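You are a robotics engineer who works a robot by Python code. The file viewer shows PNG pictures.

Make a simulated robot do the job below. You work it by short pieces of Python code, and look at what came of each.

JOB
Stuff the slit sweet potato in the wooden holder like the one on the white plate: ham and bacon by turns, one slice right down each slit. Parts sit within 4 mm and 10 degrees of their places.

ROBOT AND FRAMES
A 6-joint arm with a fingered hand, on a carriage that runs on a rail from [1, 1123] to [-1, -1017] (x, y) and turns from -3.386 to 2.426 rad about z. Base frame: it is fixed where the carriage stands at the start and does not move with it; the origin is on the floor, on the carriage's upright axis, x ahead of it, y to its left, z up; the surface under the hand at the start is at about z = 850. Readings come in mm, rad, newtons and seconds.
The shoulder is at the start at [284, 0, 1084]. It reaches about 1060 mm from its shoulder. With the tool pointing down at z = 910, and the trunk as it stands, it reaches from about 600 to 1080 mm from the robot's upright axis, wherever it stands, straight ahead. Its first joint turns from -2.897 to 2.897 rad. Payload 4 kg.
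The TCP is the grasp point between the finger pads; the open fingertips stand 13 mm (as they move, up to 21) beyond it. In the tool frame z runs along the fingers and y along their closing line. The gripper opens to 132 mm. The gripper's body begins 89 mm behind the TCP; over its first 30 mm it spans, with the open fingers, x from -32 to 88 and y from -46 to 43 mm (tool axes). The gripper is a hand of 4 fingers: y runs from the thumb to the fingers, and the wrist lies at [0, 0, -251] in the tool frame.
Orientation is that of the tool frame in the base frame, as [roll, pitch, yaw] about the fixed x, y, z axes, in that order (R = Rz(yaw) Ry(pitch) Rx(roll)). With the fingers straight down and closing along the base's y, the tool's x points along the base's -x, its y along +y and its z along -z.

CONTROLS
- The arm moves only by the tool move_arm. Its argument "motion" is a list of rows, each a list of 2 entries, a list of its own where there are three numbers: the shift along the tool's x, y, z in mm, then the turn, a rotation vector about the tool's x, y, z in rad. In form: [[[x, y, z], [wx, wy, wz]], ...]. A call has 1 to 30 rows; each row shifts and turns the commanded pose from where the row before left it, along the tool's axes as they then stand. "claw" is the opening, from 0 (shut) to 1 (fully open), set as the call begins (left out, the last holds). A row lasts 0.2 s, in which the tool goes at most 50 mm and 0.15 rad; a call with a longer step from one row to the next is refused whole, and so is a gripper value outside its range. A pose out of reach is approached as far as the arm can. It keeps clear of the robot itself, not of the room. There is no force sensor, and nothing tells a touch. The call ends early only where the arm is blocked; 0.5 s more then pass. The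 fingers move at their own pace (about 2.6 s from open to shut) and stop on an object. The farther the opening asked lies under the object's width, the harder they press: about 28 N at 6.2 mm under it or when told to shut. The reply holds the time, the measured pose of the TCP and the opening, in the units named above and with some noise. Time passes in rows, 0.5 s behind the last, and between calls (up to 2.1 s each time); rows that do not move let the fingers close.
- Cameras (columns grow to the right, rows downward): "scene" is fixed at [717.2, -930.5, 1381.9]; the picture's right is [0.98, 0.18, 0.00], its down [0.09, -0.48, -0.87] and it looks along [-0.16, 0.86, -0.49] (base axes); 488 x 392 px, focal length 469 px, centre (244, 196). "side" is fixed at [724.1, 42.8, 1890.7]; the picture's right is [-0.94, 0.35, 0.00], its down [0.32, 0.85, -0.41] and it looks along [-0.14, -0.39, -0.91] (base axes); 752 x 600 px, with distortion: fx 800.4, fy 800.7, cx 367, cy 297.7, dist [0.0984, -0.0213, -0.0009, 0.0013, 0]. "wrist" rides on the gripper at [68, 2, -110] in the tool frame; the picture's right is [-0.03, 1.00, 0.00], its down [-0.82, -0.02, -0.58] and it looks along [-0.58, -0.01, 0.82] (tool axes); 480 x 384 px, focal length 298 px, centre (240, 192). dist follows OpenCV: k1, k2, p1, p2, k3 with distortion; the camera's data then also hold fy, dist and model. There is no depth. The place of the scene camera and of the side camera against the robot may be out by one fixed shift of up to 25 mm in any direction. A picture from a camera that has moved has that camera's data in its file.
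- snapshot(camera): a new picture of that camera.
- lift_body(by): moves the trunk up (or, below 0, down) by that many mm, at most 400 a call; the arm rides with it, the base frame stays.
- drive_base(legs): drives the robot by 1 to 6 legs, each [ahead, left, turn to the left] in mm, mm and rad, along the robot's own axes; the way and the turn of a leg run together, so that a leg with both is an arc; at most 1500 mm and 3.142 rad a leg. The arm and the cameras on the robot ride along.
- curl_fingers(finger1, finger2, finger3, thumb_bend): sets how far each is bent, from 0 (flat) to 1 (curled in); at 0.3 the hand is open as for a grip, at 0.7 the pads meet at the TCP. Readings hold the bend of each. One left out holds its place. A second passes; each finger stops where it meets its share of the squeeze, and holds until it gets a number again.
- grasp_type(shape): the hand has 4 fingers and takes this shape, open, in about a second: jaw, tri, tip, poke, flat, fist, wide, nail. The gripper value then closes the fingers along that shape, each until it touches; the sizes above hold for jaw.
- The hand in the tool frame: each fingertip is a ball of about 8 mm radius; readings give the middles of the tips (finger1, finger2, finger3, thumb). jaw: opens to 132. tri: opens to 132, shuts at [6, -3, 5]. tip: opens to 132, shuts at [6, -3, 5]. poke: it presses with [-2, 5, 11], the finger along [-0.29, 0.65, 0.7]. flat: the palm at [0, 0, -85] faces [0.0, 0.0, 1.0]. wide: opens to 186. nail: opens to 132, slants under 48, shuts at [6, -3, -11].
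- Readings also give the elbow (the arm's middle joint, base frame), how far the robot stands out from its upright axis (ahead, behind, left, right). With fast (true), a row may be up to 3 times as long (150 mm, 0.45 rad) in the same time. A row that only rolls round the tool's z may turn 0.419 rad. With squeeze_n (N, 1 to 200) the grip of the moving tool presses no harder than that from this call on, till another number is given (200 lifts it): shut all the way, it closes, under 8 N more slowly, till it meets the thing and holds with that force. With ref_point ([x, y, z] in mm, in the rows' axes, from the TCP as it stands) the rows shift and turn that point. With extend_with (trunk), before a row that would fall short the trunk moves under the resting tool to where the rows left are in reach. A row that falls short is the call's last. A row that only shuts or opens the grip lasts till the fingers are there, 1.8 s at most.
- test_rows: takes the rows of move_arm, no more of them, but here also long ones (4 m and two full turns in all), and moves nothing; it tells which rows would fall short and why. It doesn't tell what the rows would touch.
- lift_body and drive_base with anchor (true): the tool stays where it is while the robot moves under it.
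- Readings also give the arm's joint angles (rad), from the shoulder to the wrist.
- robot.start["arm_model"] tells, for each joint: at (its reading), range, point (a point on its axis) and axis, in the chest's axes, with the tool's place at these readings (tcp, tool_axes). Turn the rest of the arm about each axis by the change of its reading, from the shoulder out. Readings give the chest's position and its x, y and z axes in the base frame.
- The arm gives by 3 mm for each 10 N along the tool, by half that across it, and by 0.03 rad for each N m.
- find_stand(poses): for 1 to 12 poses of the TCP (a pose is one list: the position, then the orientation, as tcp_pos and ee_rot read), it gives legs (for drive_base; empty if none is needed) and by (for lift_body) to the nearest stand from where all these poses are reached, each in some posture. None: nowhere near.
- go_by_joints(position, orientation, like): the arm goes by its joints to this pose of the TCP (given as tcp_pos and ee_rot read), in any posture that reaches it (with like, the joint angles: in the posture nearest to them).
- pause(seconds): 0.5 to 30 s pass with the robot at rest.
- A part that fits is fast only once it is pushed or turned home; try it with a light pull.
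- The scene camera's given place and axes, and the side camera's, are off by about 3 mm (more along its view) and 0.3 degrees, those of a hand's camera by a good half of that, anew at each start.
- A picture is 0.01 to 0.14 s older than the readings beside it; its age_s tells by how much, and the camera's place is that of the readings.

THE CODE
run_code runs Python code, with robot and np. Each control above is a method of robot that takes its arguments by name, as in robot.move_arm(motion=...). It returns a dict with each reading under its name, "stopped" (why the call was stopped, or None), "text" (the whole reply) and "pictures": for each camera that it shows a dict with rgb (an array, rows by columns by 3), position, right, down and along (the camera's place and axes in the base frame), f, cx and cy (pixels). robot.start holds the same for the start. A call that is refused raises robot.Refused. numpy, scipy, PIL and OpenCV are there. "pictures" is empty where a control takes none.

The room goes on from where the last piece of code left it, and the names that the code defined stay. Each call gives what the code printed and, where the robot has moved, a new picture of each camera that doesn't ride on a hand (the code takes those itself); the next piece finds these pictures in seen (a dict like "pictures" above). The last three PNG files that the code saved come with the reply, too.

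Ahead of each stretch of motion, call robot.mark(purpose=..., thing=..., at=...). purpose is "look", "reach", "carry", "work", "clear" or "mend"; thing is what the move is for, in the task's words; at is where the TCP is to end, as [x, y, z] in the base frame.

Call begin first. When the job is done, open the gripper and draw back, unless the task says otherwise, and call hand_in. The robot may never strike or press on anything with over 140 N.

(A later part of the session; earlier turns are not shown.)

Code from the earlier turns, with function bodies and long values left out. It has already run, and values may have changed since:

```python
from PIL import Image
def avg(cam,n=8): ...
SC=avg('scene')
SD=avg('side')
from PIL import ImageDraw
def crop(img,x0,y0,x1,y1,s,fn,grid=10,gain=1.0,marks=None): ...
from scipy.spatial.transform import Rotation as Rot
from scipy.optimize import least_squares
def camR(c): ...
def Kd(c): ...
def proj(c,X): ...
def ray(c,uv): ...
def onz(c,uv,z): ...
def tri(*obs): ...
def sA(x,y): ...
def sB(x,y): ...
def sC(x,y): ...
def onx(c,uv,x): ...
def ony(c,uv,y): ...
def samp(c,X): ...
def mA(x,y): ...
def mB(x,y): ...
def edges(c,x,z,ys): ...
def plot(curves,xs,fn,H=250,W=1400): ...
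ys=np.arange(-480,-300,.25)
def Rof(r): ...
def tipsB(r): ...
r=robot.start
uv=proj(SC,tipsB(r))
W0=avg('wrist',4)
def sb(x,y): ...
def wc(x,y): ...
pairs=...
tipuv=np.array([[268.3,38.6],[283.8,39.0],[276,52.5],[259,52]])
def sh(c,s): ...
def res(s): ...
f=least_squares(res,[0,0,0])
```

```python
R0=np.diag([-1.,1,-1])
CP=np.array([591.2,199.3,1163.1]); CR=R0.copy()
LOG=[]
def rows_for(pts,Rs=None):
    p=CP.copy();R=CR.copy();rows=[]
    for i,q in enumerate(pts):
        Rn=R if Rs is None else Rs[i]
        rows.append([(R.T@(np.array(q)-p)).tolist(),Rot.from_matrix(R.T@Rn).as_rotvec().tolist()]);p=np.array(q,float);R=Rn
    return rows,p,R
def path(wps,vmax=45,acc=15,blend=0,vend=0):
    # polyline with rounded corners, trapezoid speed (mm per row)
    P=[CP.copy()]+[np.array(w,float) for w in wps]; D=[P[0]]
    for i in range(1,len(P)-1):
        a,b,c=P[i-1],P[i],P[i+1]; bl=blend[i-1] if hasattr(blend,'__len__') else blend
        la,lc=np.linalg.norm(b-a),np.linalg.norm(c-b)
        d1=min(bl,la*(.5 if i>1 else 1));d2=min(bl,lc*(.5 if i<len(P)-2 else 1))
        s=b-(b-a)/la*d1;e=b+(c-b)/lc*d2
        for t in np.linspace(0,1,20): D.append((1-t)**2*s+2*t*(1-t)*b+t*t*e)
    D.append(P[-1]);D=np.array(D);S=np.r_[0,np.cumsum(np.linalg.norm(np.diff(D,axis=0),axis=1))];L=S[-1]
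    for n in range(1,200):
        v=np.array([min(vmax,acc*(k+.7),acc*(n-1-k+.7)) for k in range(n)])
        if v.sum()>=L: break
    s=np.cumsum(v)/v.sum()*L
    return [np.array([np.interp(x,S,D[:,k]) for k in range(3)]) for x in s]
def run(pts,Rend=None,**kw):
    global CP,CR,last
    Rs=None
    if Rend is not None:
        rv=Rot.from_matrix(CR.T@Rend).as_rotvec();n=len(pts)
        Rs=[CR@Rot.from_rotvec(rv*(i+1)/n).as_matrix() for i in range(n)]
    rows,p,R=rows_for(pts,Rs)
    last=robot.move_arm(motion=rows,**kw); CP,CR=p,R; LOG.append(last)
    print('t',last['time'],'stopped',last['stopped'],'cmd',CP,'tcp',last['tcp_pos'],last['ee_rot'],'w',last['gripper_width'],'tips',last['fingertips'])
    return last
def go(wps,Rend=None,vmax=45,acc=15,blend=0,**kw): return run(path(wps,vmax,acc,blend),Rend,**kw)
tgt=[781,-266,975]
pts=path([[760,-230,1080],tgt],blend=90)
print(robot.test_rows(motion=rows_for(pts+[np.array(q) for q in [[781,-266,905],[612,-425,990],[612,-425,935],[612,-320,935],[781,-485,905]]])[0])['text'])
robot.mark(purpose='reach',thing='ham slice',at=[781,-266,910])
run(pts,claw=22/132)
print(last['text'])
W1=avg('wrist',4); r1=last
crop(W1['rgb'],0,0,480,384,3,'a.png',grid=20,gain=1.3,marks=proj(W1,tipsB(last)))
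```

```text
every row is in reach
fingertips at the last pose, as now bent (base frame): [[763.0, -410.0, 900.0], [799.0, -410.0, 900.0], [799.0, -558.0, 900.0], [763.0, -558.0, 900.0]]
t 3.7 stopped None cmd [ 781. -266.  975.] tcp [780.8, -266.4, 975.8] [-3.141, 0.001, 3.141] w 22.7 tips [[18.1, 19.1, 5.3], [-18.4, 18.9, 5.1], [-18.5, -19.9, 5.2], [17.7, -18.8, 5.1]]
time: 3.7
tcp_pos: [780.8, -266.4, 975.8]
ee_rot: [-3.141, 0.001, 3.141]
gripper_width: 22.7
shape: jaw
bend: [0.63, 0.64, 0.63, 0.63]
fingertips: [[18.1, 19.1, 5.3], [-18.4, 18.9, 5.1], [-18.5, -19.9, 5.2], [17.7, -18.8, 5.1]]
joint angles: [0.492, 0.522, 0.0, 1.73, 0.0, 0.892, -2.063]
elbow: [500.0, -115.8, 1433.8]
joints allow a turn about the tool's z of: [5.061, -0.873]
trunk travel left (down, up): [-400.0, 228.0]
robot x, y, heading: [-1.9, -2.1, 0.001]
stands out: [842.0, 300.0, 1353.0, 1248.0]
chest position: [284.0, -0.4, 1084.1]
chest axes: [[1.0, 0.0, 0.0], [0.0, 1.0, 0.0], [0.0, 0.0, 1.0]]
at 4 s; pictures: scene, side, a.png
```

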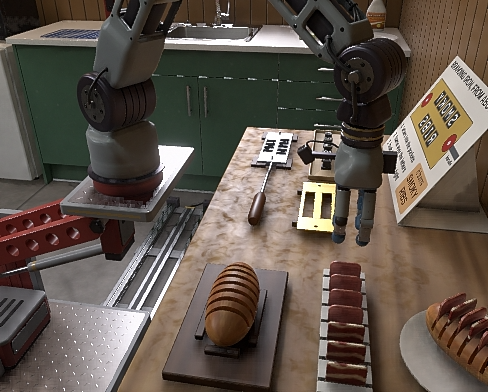

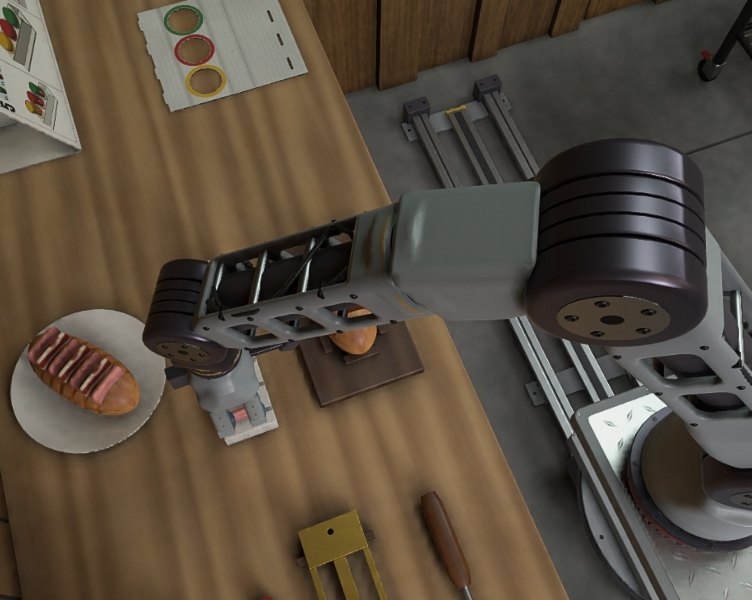

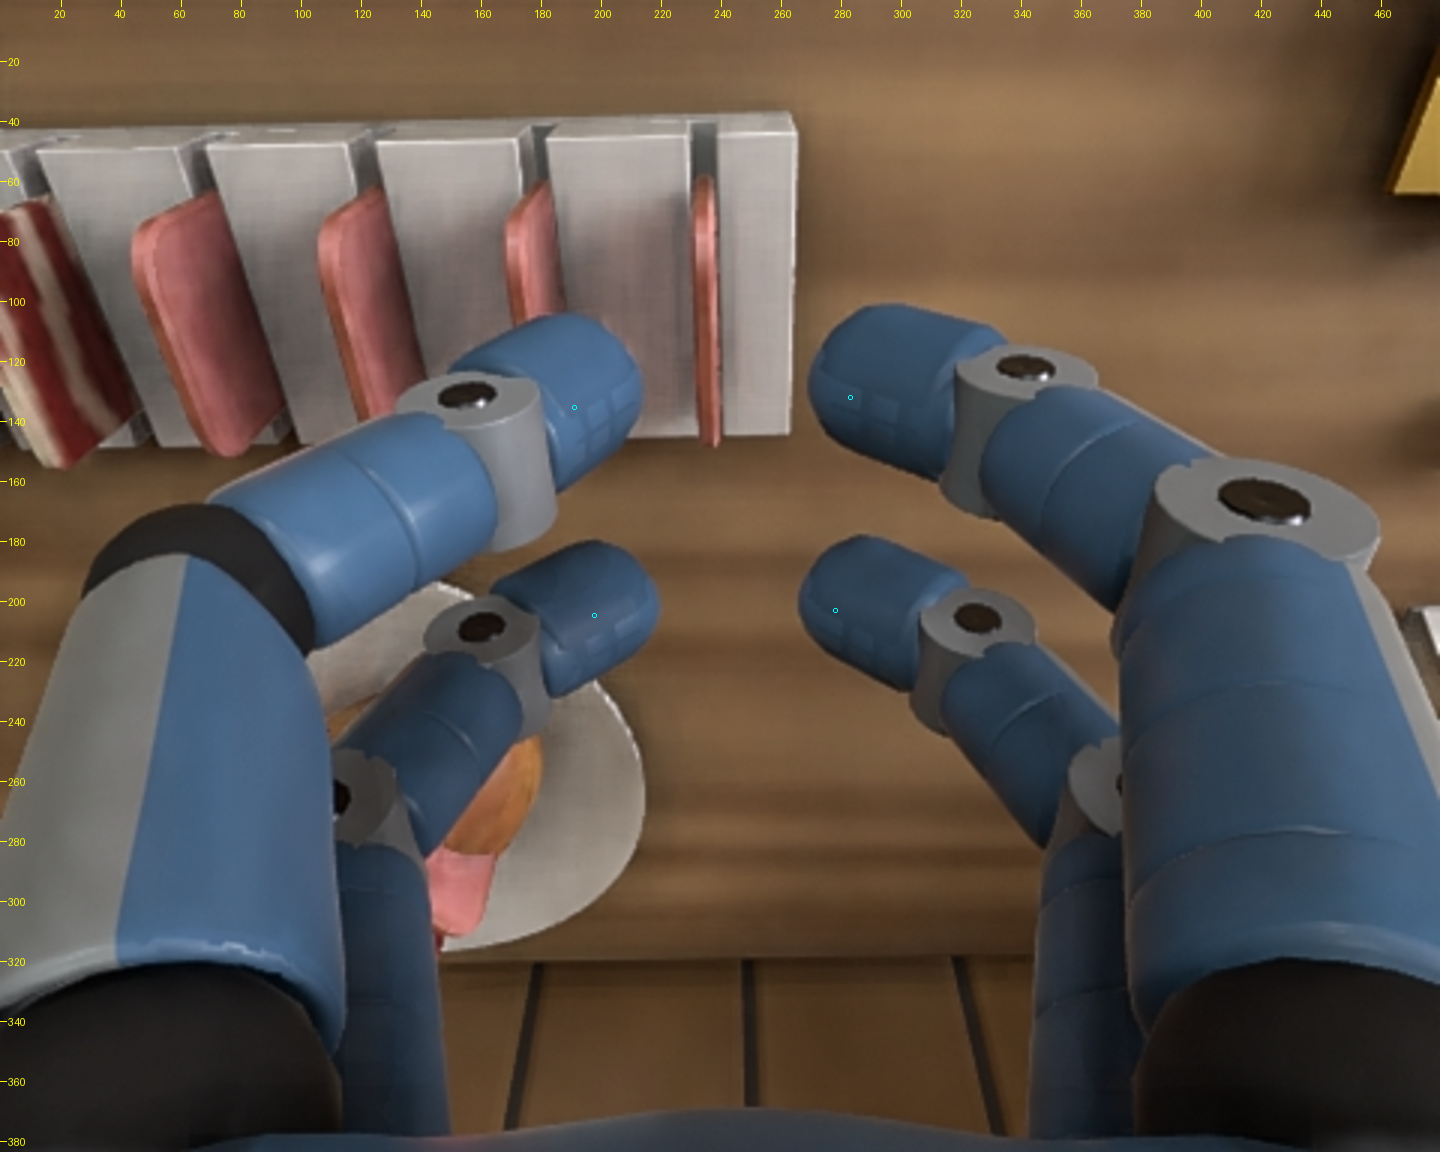

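```python
def toTool(r,X): return (np.array(X)-np.array(r['tcp_pos']))@Rof(r)
def wtool(W,r):
    c=dict(W);R=Rof(r);c['position']=toTool(r,W['position'])
    for k in('right','down','along'): c[k]=W[k]@R
    return c
WT=wtool(W1,r1); print(WT['position'],WT['right']*100,WT['along']*100)
for p in [(1026,367),(467,395),(1264,501)]: print('joint near',onx(WT,wc(*p),27))
for p in [(977,618),(481,627)]: print('joint far',onx(WT,wc(*p),-9))
for p in [(641,385),(808,382)]: print('inner near',onx(WT,wc(*p),18))
for p in [(659,603),(798,601)]: print('inner far',onx(WT,wc(*p),-18))
# rack corner / slots on z=875
for p in [(797,131),(791,434),(690,134),(718,133),(724,435),(518,137),(549,136),(348,141),(377,140),(177,146),(207,145)]: print(p,onz(W1,wc(*p),875))
for p in [(703,215),(715,445),(515,230),(328,230),(143,235),(232,455)]: print('top',p,onz(W1,wc(*p),908))
S1=avg('scene',4);D1=avg('side',4)
crop(S1['rgb'],305,190,395,300,9,'a.png',gain=1.5,marks=proj(sh(S1,[12,20,0]),tipsB(r1)))
crop(W1['rgb'],200,30,280,160,8,'b.png',gain=1.3)
crop(D1['rgb'],200,380,290,455,9,'c.png',gain=1.5,marks=proj(sh(D1,[12,20,0]),tipsB(r1)))
```

```text
[  68.8    2.4 -108.9] [ -2.5 100.   -0.3] [-57.6  -1.2  81.7]
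joint near [27.  38.  -7.3]
joint near [ 27.  -28.  -11.5]
joint near [ 27.   50.3 -39.5]
joint far [-9.  36.6 -9.7]
joint far [ -9.  -33.4  -9.3]
inner near [ 18.  -10.1  11.5]
inner near [18.  13.8 11.1]
inner far [-18.   -9.6   7.5]
inner far [-18.   13.    7.3]
(797, 131) [ 744.2 -248.2  875. ]
(791, 434) [ 815.  -248.1  875. ]
(690, 134) [ 744.2 -270.9  875. ]
(718, 133) [ 744.2 -265.   875. ]
(724, 435) [ 814.8 -265.4  875. ]
(518, 137) [ 743.8 -307.6  875. ]
(549, 136) [ 743.8 -301.   875. ]
(348, 141) [ 743.7 -344.   875. ]
(377, 140) [ 743.6 -337.7  875. ]
(177, 146) [ 743.7 -380.8  875. ]
(207, 145) [ 743.6 -374.3  875. ]
top (703, 215) [ 753. -268.  908.]
top (715, 445) [ 801.  -267.2  908. ]
top (515, 230) [ 754.8 -303.8  908. ]
top (328, 230) [ 753.8 -339.3  908. ]
top (143, 235) [ 753.8 -374.7  908. ]
top (232, 455) [ 800.6 -373.7  908. ]
at 4 s; pictures: a.png, b.png, c.png
```

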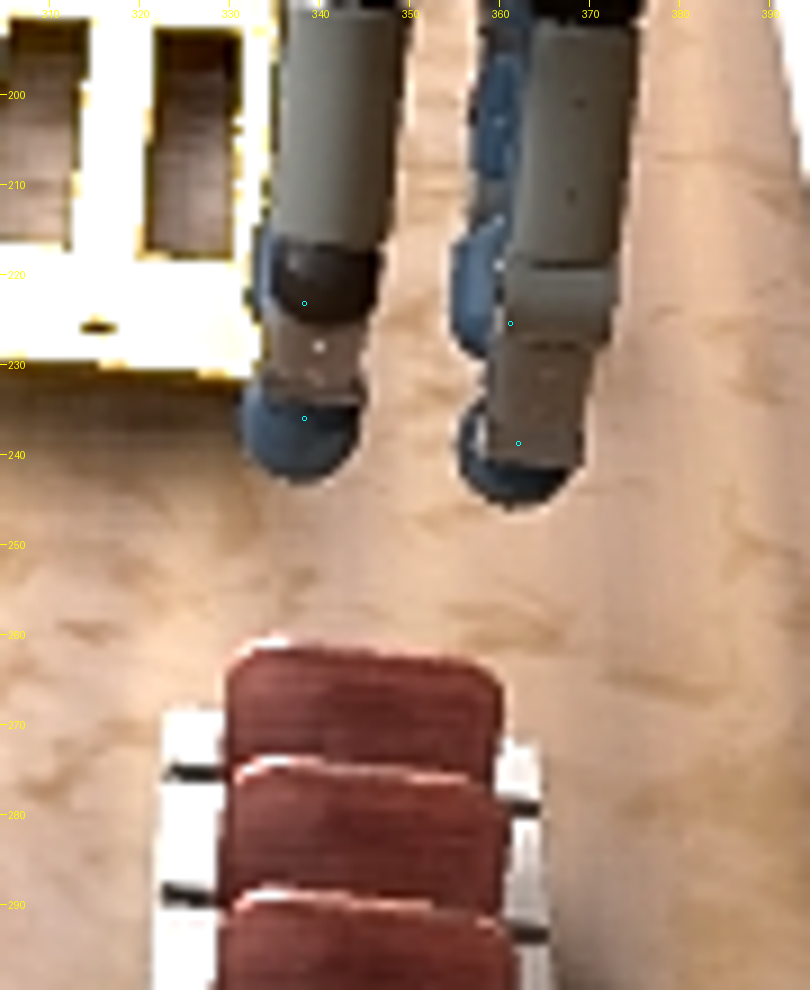

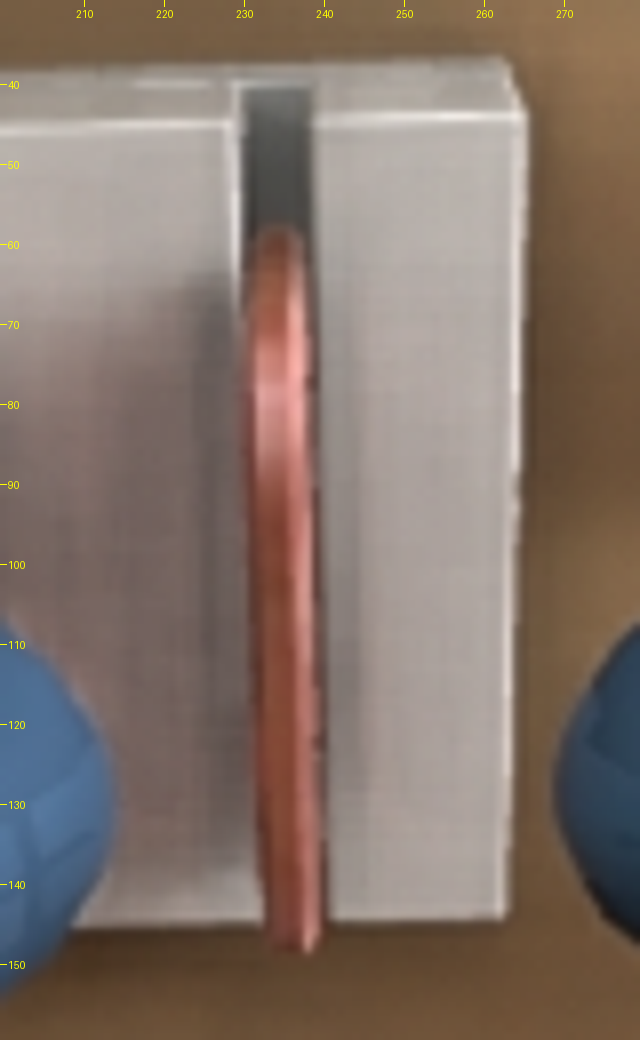

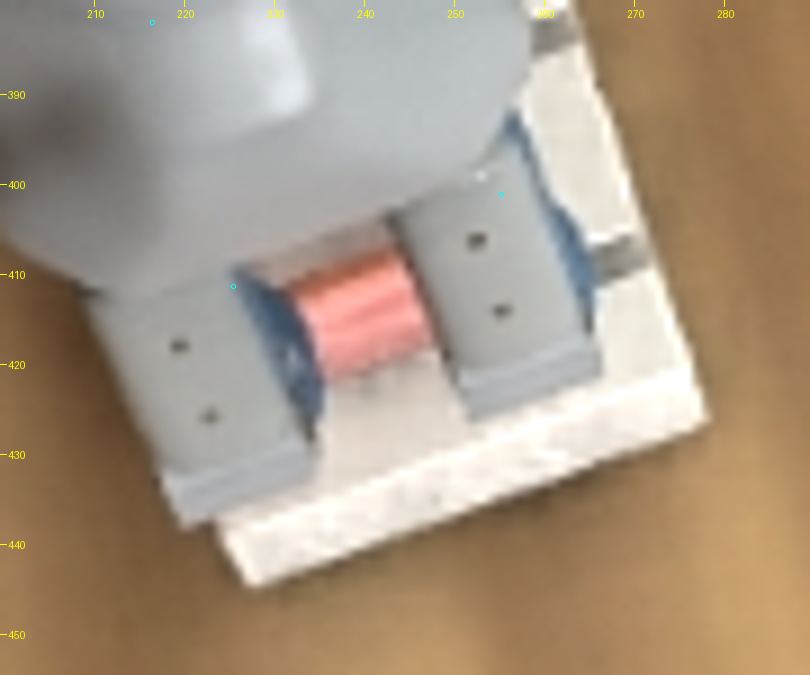

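```python
print([robot.snapshot(camera='wrist')['pictures']['wrist']['position'] for i in range(5)])
print(robot.snapshot(camera='wrist').keys())
def sa(x,y): return (305+x/9-.5,190+y/9-.5)
T=tipsB(r1)
def res(s):
    c=sh(S1,[s[0],14.5,s[1]]); return (proj(c,T[[3,2]])-np.array([sa(299,421),sa(516,447)])).ravel()
f=least_squares(res,[0,0]);print(f.x,f.fun)
c=sh(S1,[f.x[0],14.5,f.x[1]])
print('top',ony(c,sa(365,647),-267.5),'left',ony(c,sa(224,700),-271),'right',ony(c,sa(504,720),-268))
print('rack corners',ony(c,sa(162,707),-250),ony(c,sa(540,741),-250))
```

```text
[array([ 711.9, -263.9, 1084.6]), array([ 711.9, -263.9, 1084.6]), array([ 711.9, -263.9, 1084.6]), array([ 711.9, -263.9, 1084.6]), array([ 711.9, -263.9, 1084.6])]
dict_keys(['stopped', 'text', 'taken', 'pictures'])
[12.1  4.3] [ 0.3  0.  -0.3 -0. ]
top [ 780.2 -267.5  910.9] left [ 755.7 -271.   897.8] right [ 806.8 -268.   898.1]
rack corners [ 745.  -250.   878.6] [ 816.2 -250.   880.6]
at 4 s; pictures: none, as the robot has not moved
```

```python
go([[780.6,-269.8,945],[780.6,-269.8,912]],vmax=18,acc=8,blend=12,claw=16/132)
W2=avg('wrist',4); r2=last
crop(W2['rgb'],0,0,480,300,3,'a.png',grid=20,gain=1.3)
S2=avg('scene',4)
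crop(S2['rgb'],305,220,395,330,9,'b.png',gain=1.5)
```

```text
t 5.3 stopped None cmd [ 780.6 -269.8  912. ] tcp [780.2, -270.1, 911.3] [-3.141, 0.001, 3.141] w 17.0 tips [[18.5, 15.8, 4.5], [-18.0, 15.6, 4.7], [-17.6, -15.6, 4.8], [18.1, -16.4, 4.3]]
at 5 s; pictures: scene, side, a.png, b.png
```

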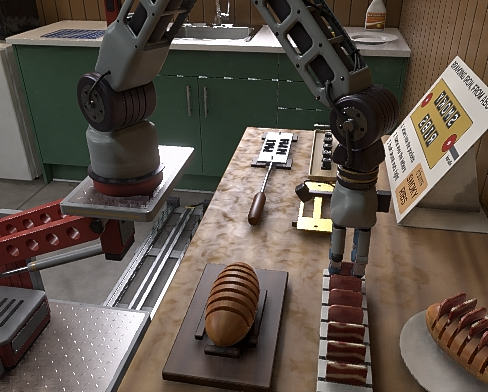

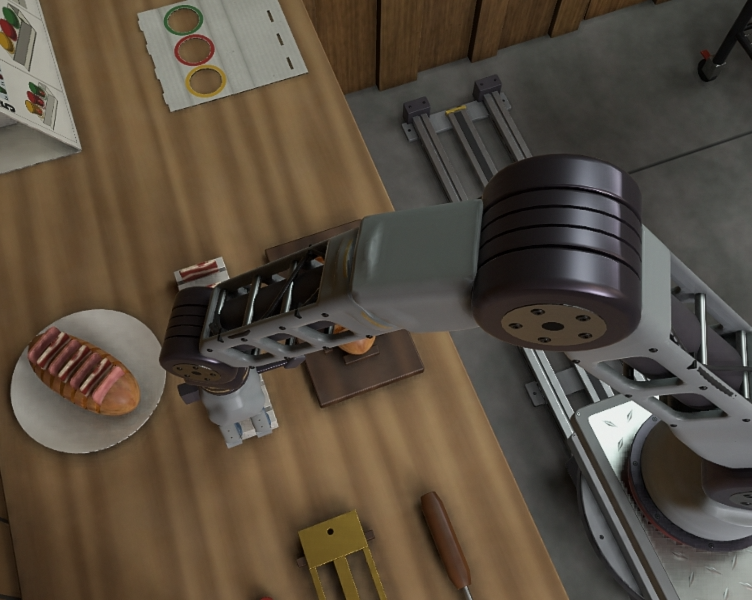

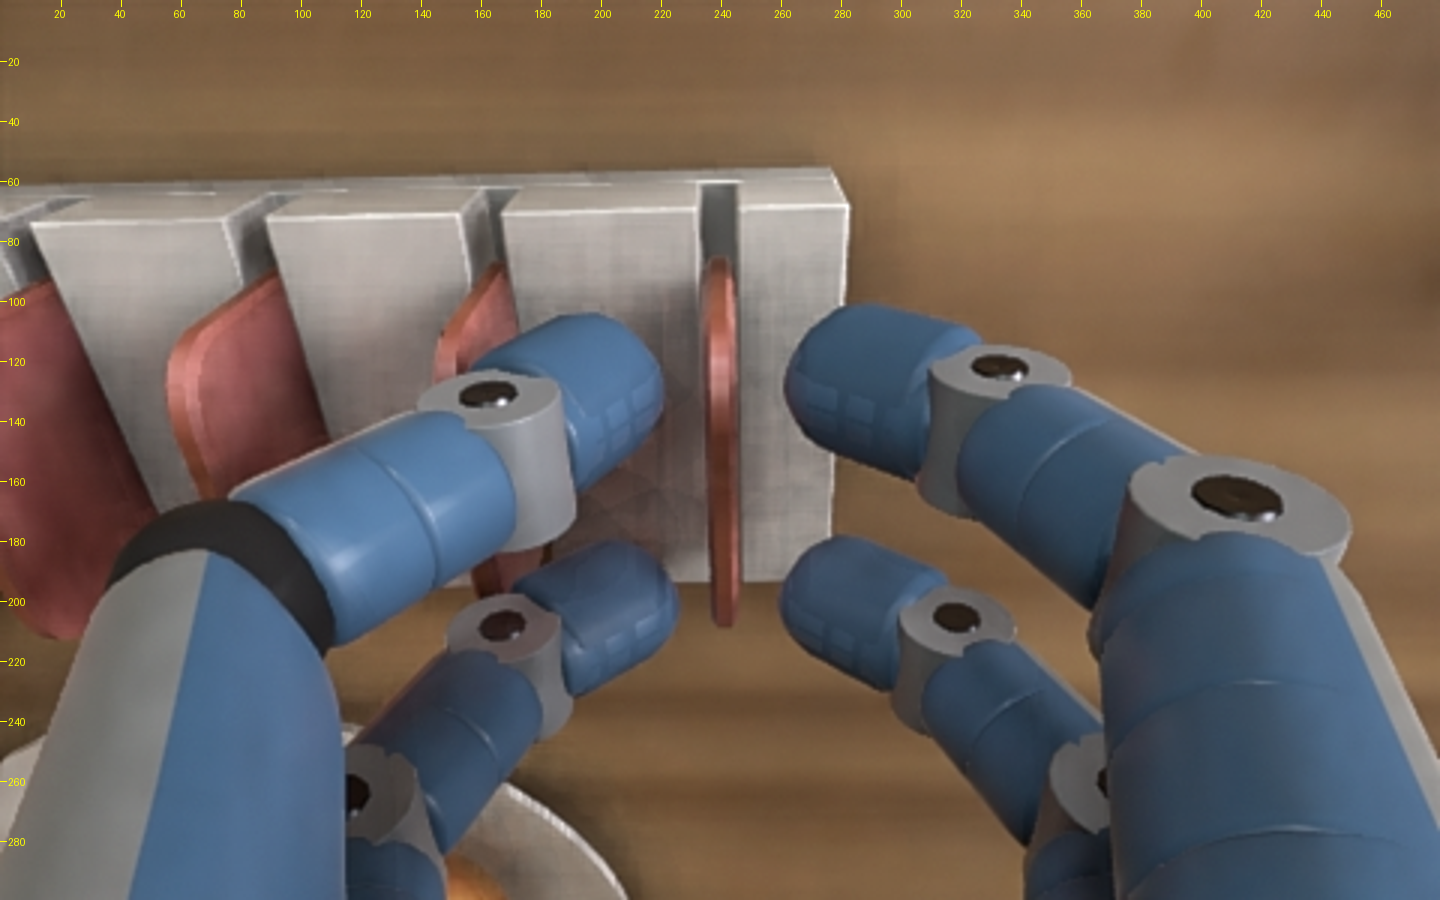

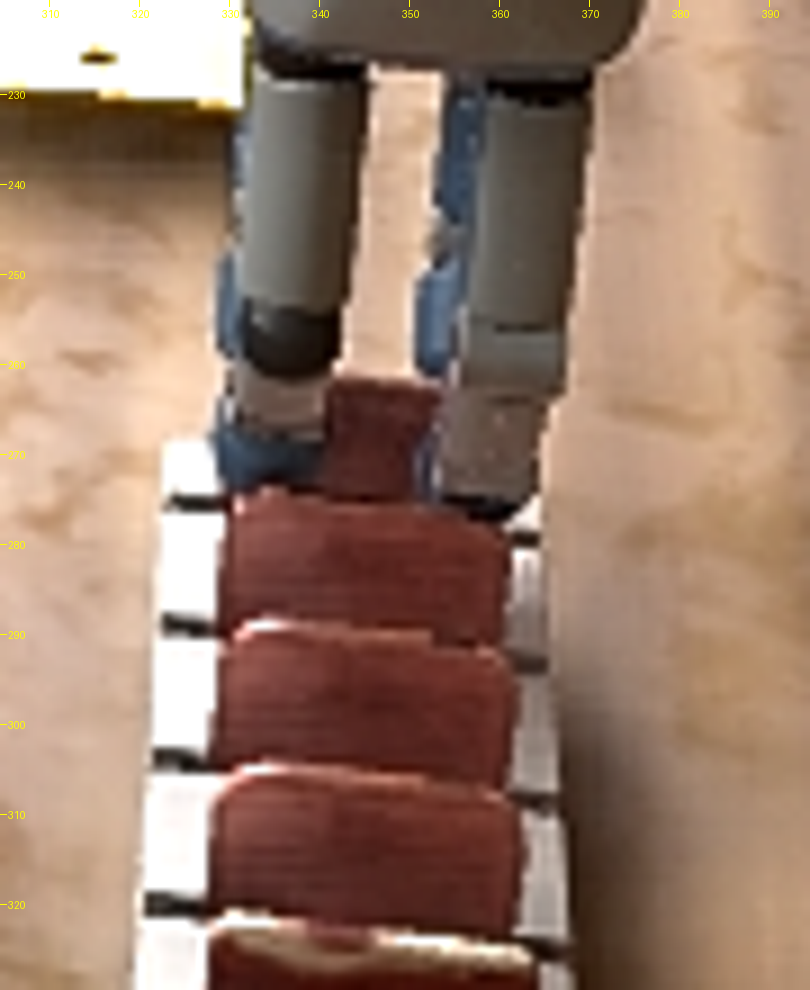

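```python
WT0=wtool(W0,robot.start);WT2=wtool(W2,r2)
for w in (WT0,WT,WT2): print(w['position'],w['right']*1000,w['along']*1000)
EX={k:np.mean([w[k] for w in (WT0,WT,WT2)],0) for k in('position','right','down','along')}
def wcam(W,p,R=R0,off=np.array([-1.0,-1.7,0])):
    c=dict(W);c['position']=np.array(p)+R@(EX['position']+off)
    for k in('right','down','along'): c[k]=R@EX[k]
    return c
A=wcam(W1,[781,-266.2,975.4]);B=wcam(W2,[780.5,-269.9,911.8])
for a,b in [((797,131),(849,204)),((549,136),(503,212)),((518,137),(461,213)),((377,140),(268,217)),((348,141),(225,219)),((207,145),(33,224)),((792,113),(832,168)),((704,121),(719,183))]:
    print(tri((A,wc(*a)),(B,wc(*b))))
# tangent rays to slice outline in its plane
for c,p in [(A,(715,446)),(B,(724,627)),(A,(704,174)),(B,(720,256))]:
    v=ray(c,wc(*p)); print(c['position'],v[0]/-v[2],[round(onz(c,wc(*p),z)[0],1) for z in (910,905,900,880,870)])
print('slice2',[tri((A,wc(*a)),(B,wc(*b))) for a,b in [((328,240),(183,385)),((515,235),(449,370))]])
crop(W2['rgb'],200,50,290,220,7,'a.png',gain=1.4)
crop(W2['rgb'],0,50,180,230,6,'b.png',gain=1.4)
```

```text
[  67.7    2.2 -109.7] [-23.9 999.7  -1.4] [-576.3  -12.7  817.1]
[  68.8    2.4 -108.9] [-25.1 999.7  -2.9] [-575.8  -12.1  817.5]
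[  67.3    2.6 -110.4] [-24.5 999.7  -1.6] [-576.6  -12.9  816.9]
(array([ 746.3, -249.9,  875.5]), [array([-0.1,  0.1]), array([ 0.2, -0.2])])
(array([ 744.3, -301.1,  885.1]), [array([-0.4, -0.3]), array([0.6, 0.4])])
(array([ 744.5, -307.6,  883.9]), [array([-0.3, -0.3]), array([0.4, 0.4])])
(array([ 744.8, -337.3,  881.6]), [array([-0.1, -0.1]), array([0.1, 0.2])])
(array([ 744.4, -342.3,  884.3]), [array([-0.2, -0.2]), array([0.2, 0.3])])
(array([ 744.9, -372.8,  881.5]), [array([-0.1, -0.1]), array([0.1, 0.1])])
(array([ 748. , -248.6,  838.8]), [array([-0.2,  0.2]), array([ 0.3, -0.3])])
(array([ 746.4, -270. ,  857.6]), [array([-0.2,  0.1]), array([ 0.2, -0.1])])
[ 714.1 -265.5 1085. ] 0.5052017820857706 [np.float64(802.5), np.float64(805.0), np.float64(807.6), np.float64(817.7), np.float64(822.7)]
[ 713.6 -269.2 1021.4] 0.7916234105392498 [np.float64(801.8), np.float64(805.7), np.float64(809.7), np.float64(825.5), np.float64(833.5)]
[ 714.1 -265.5 1085. ] 0.19166159644231381 [np.float64(747.6), np.float64(748.6), np.float64(749.5), np.float64(753.4), np.float64(755.3)]
[ 713.6 -269.2 1021.4] 0.27521624697743197 [np.float64(744.2), np.float64(745.6), np.float64(747.0), np.float64(752.5), np.float64(755.3)]
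slice2 [(array([ 756.3, -337.9,  915.9]), [array([0.7, 0.7]), array([-1.1, -0.9])]), (array([ 756.3, -304.3,  914.3]), [array([-0.2, -0.1]), array([0.3, 0.1])])]
at 5 s; pictures: a.png, b.png
```

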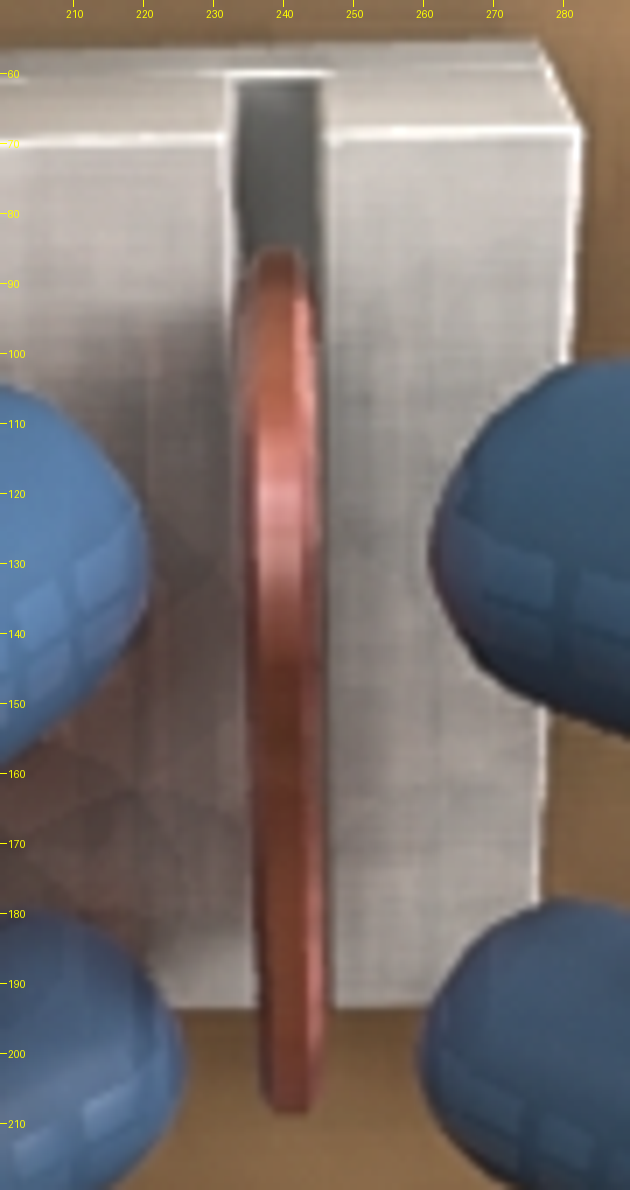

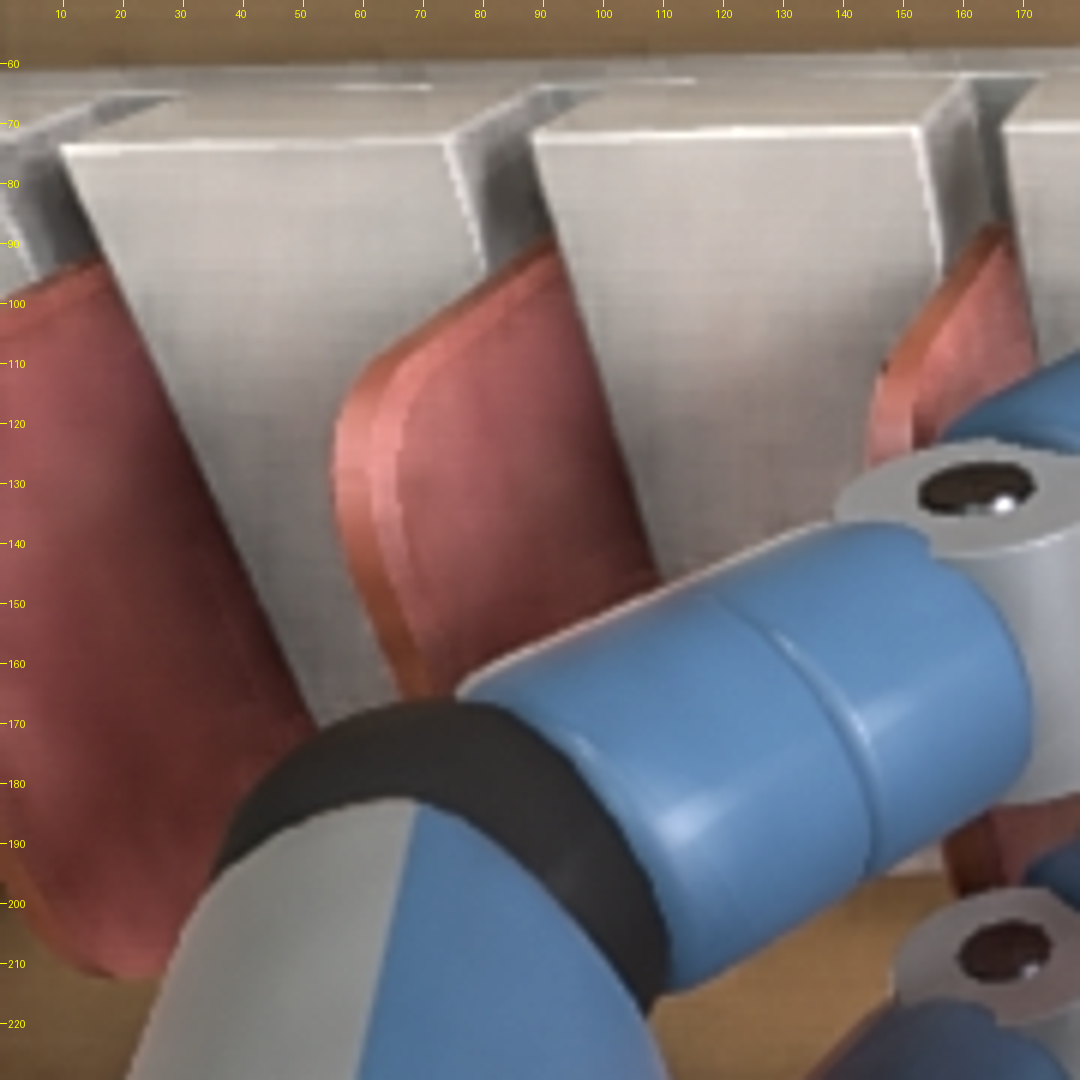

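```python
run([np.array([780.6,-269.9,911.0])]*4,claw=0,squeeze_n=10)
W3=avg('wrist',3); r3=last
crop(W3['rgb'],120,30,360,260,5,'a.png',grid=20,gain=1.3)
```

```text
t 6.5 stopped None cmd [ 780.6 -269.9  911. ] tcp [781.0, -269.1, 910.4] [-3.141, 0.001, 3.141] w 2.1 tips [[17.9, 6.6, 4.7], [-17.7, 7.7, 4.4], [-17.7, -7.7, 4.8], [18.2, -9.2, 4.8]]
at 6 s; pictures: scene, side, a.png
```

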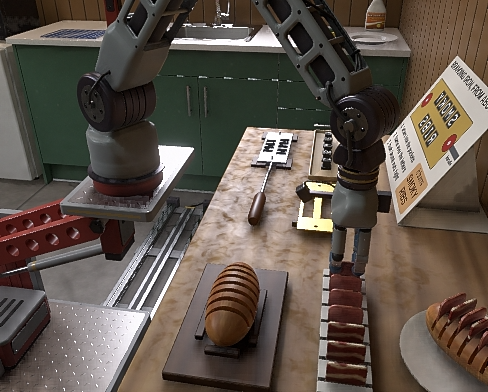

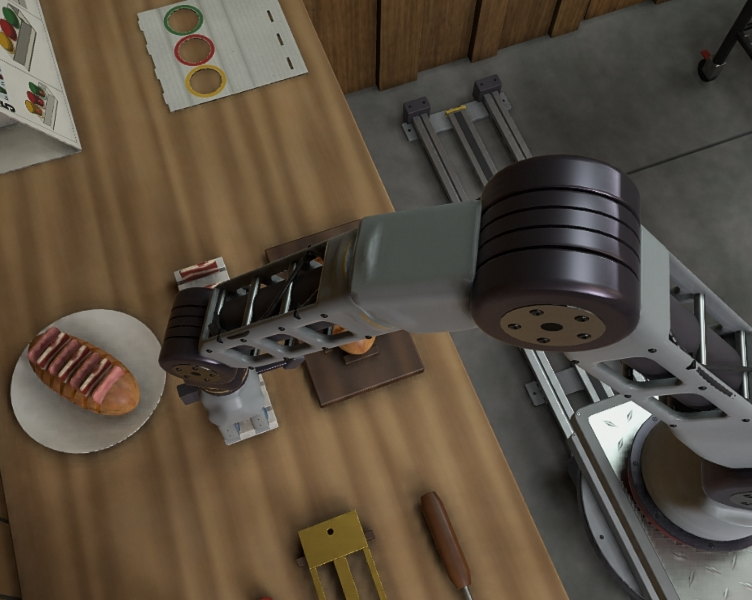

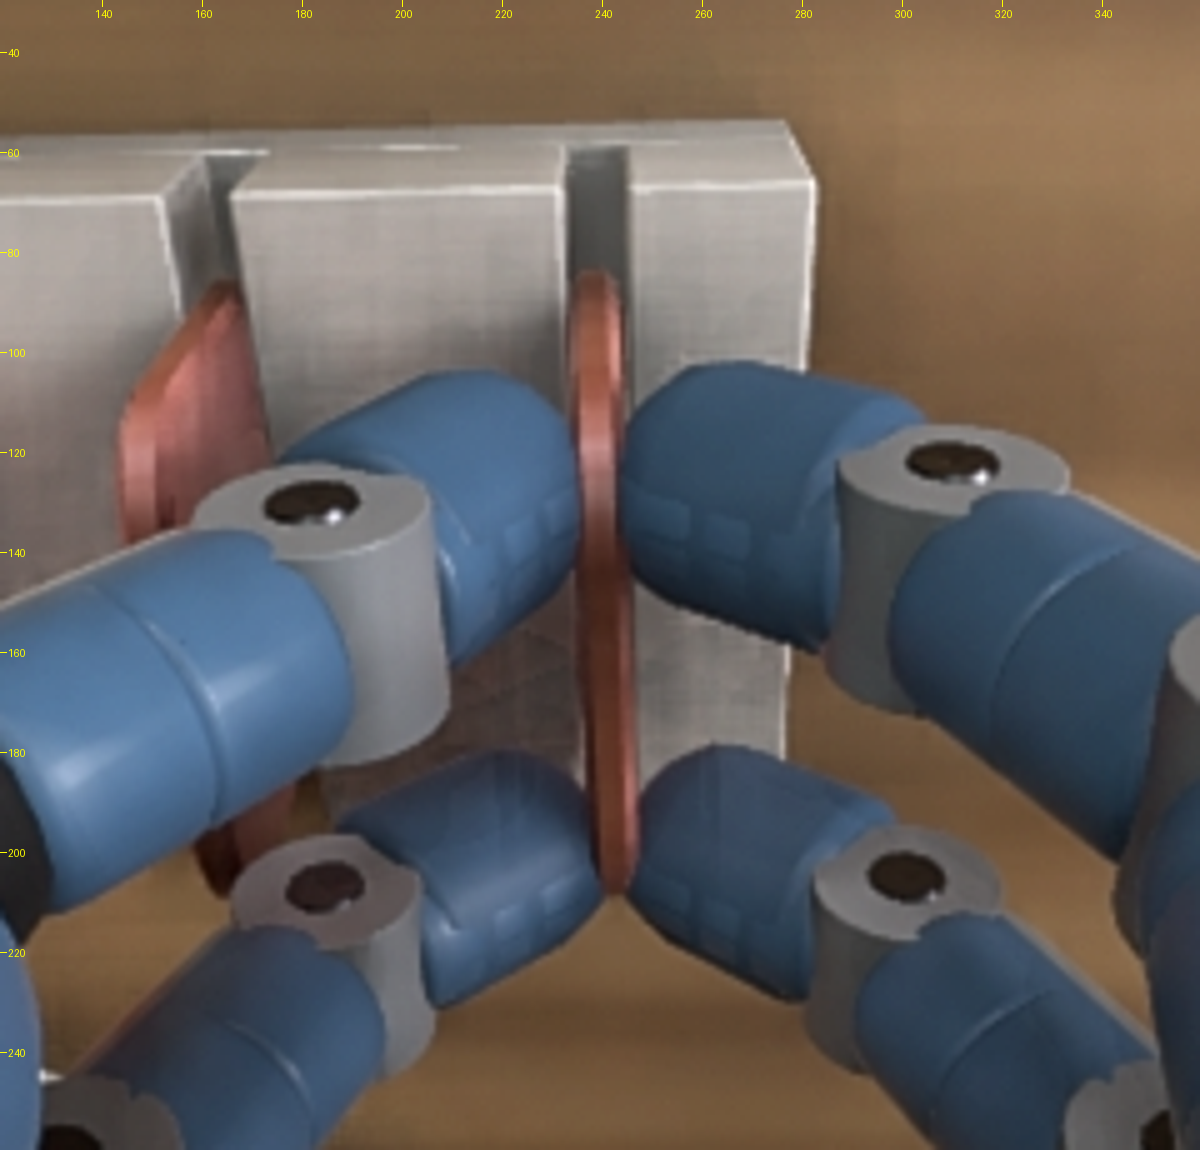

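```python
robot.mark(purpose='carry',thing='ham slice',at=[611,-327,942])
go([[780.6,-269.9,1010],[611.3,-327.2,997]],vmax=35,acc=9,blend=55)
W4=avg('wrist',4); r4=last
crop(W4['rgb'],0,0,400,260,3,'a.png',grid=20,gain=1.3)
S4=avg('scene',4)
crop(S4['rgb'],190,200,290,350,7,'b.png',gain=1.6)
crop(W4['rgb'],180,20,300,220,6,'c.png',gain=1.4)
```

```text
t 9.3 stopped None cmd [ 611.3 -327.2  997. ] tcp [613.3, -325.9, 996.5] [-3.141, 0.001, 3.141] w 0.3 tips [[18.2, 4.8, 5.3], [-18.3, 5.3, 5.0], [-18.0, -4.7, 4.9], [18.1, -6.4, 5.0]]
at 9 s; pictures: scene, side, a.png, b.png, c.png
```

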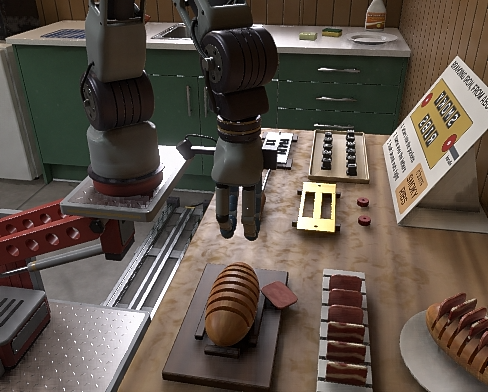

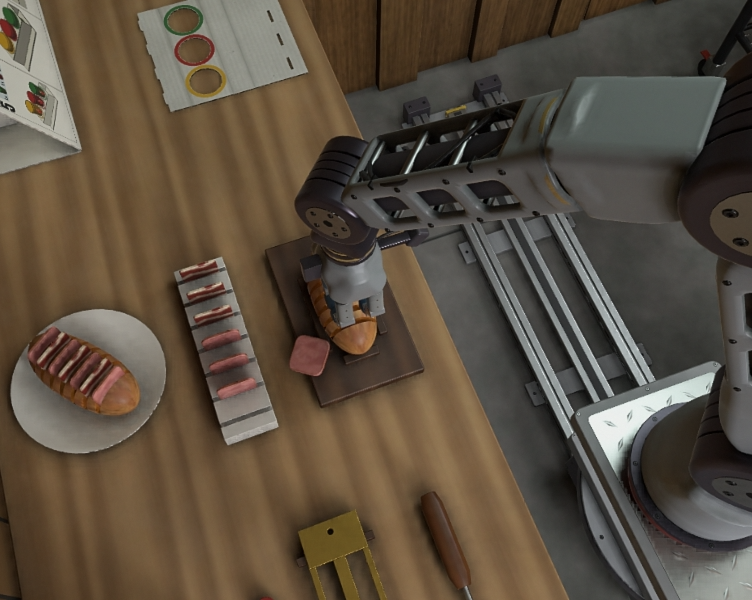

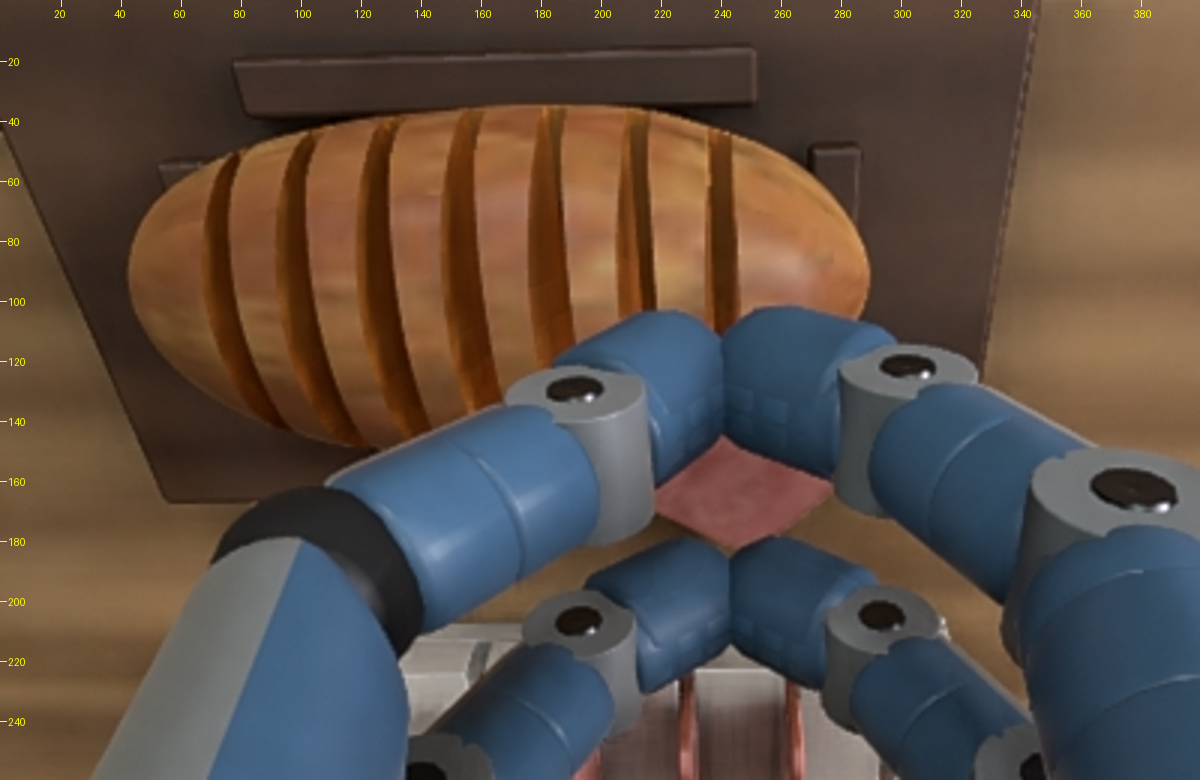

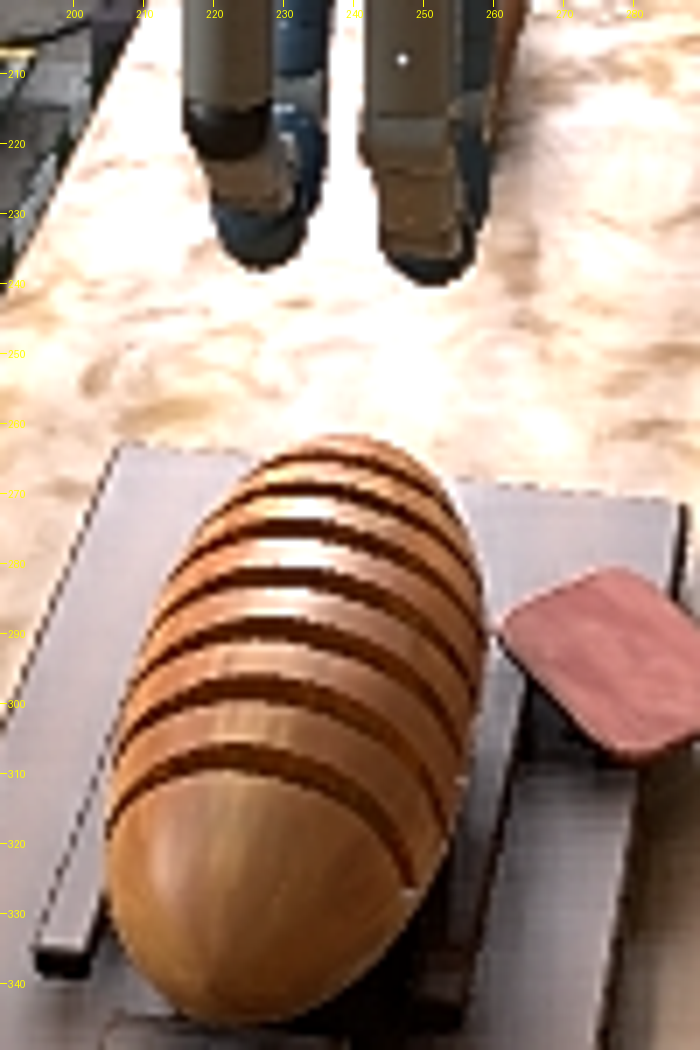

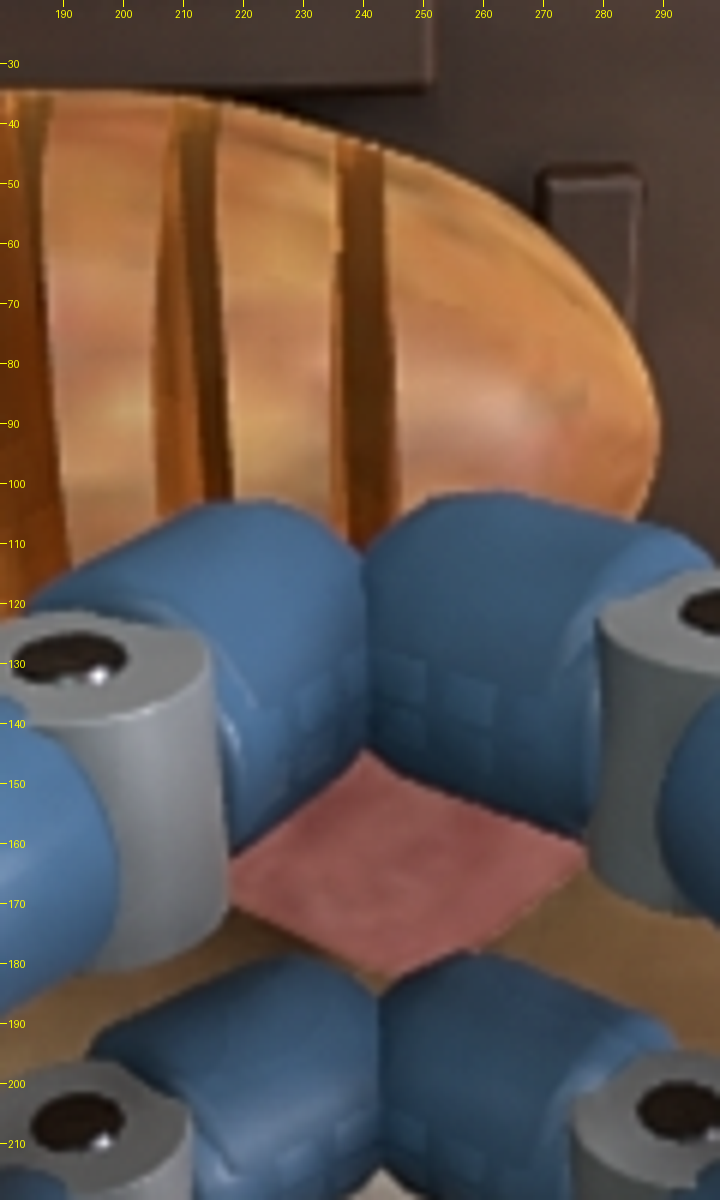

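```python
S4=avg('scene',8);D4=avg('side',8)
crop(S4['rgb'],245,265,325,335,12,'a.png',gain=1.4)
crop(D4['rgb'],270,315,360,400,11,'b.png',gain=1.4)
print(last['text'])
print(np.abs(seen['side']['rgb'][320:390,280:340].astype(float)-D4['fl'][320:390,280:340]).mean())
```

```text
time: 9.3
tcp_pos: [613.3, -325.9, 996.5]
ee_rot: [-3.141, 0.001, 3.141]
gripper_width: 0.3
shape: jaw
bend: [0.71, 0.71, 0.71, 0.7]
fingertips: [[18.2, 4.8, 5.3], [-18.3, 5.3, 5.0], [-18.0, -4.7, 4.9], [18.1, -6.4, 5.0]]
joint angles: [0.782, 0.298, 0.0, 2.03, 0.0, 0.812, -2.353]
elbow: [399.7, -114.5, 1478.6]
joints allow a turn about the tool's z of: [5.236, -0.524]
trunk travel left (down, up): [-400.0, 228.0]
robot x, y, heading: [-1.9, -2.1, 0.001]
stands out: [676.0, 300.0, 1353.0, 1248.0]
chest position: [284.0, -0.5, 1084.0]
chest axes: [[1.0, 0.0, 0.0], [0.0, 1.0, 0.0], [0.0, 0.0, 1.0]]
0.6442559523809523
at 9 s; pictures: a.png, b.png
```

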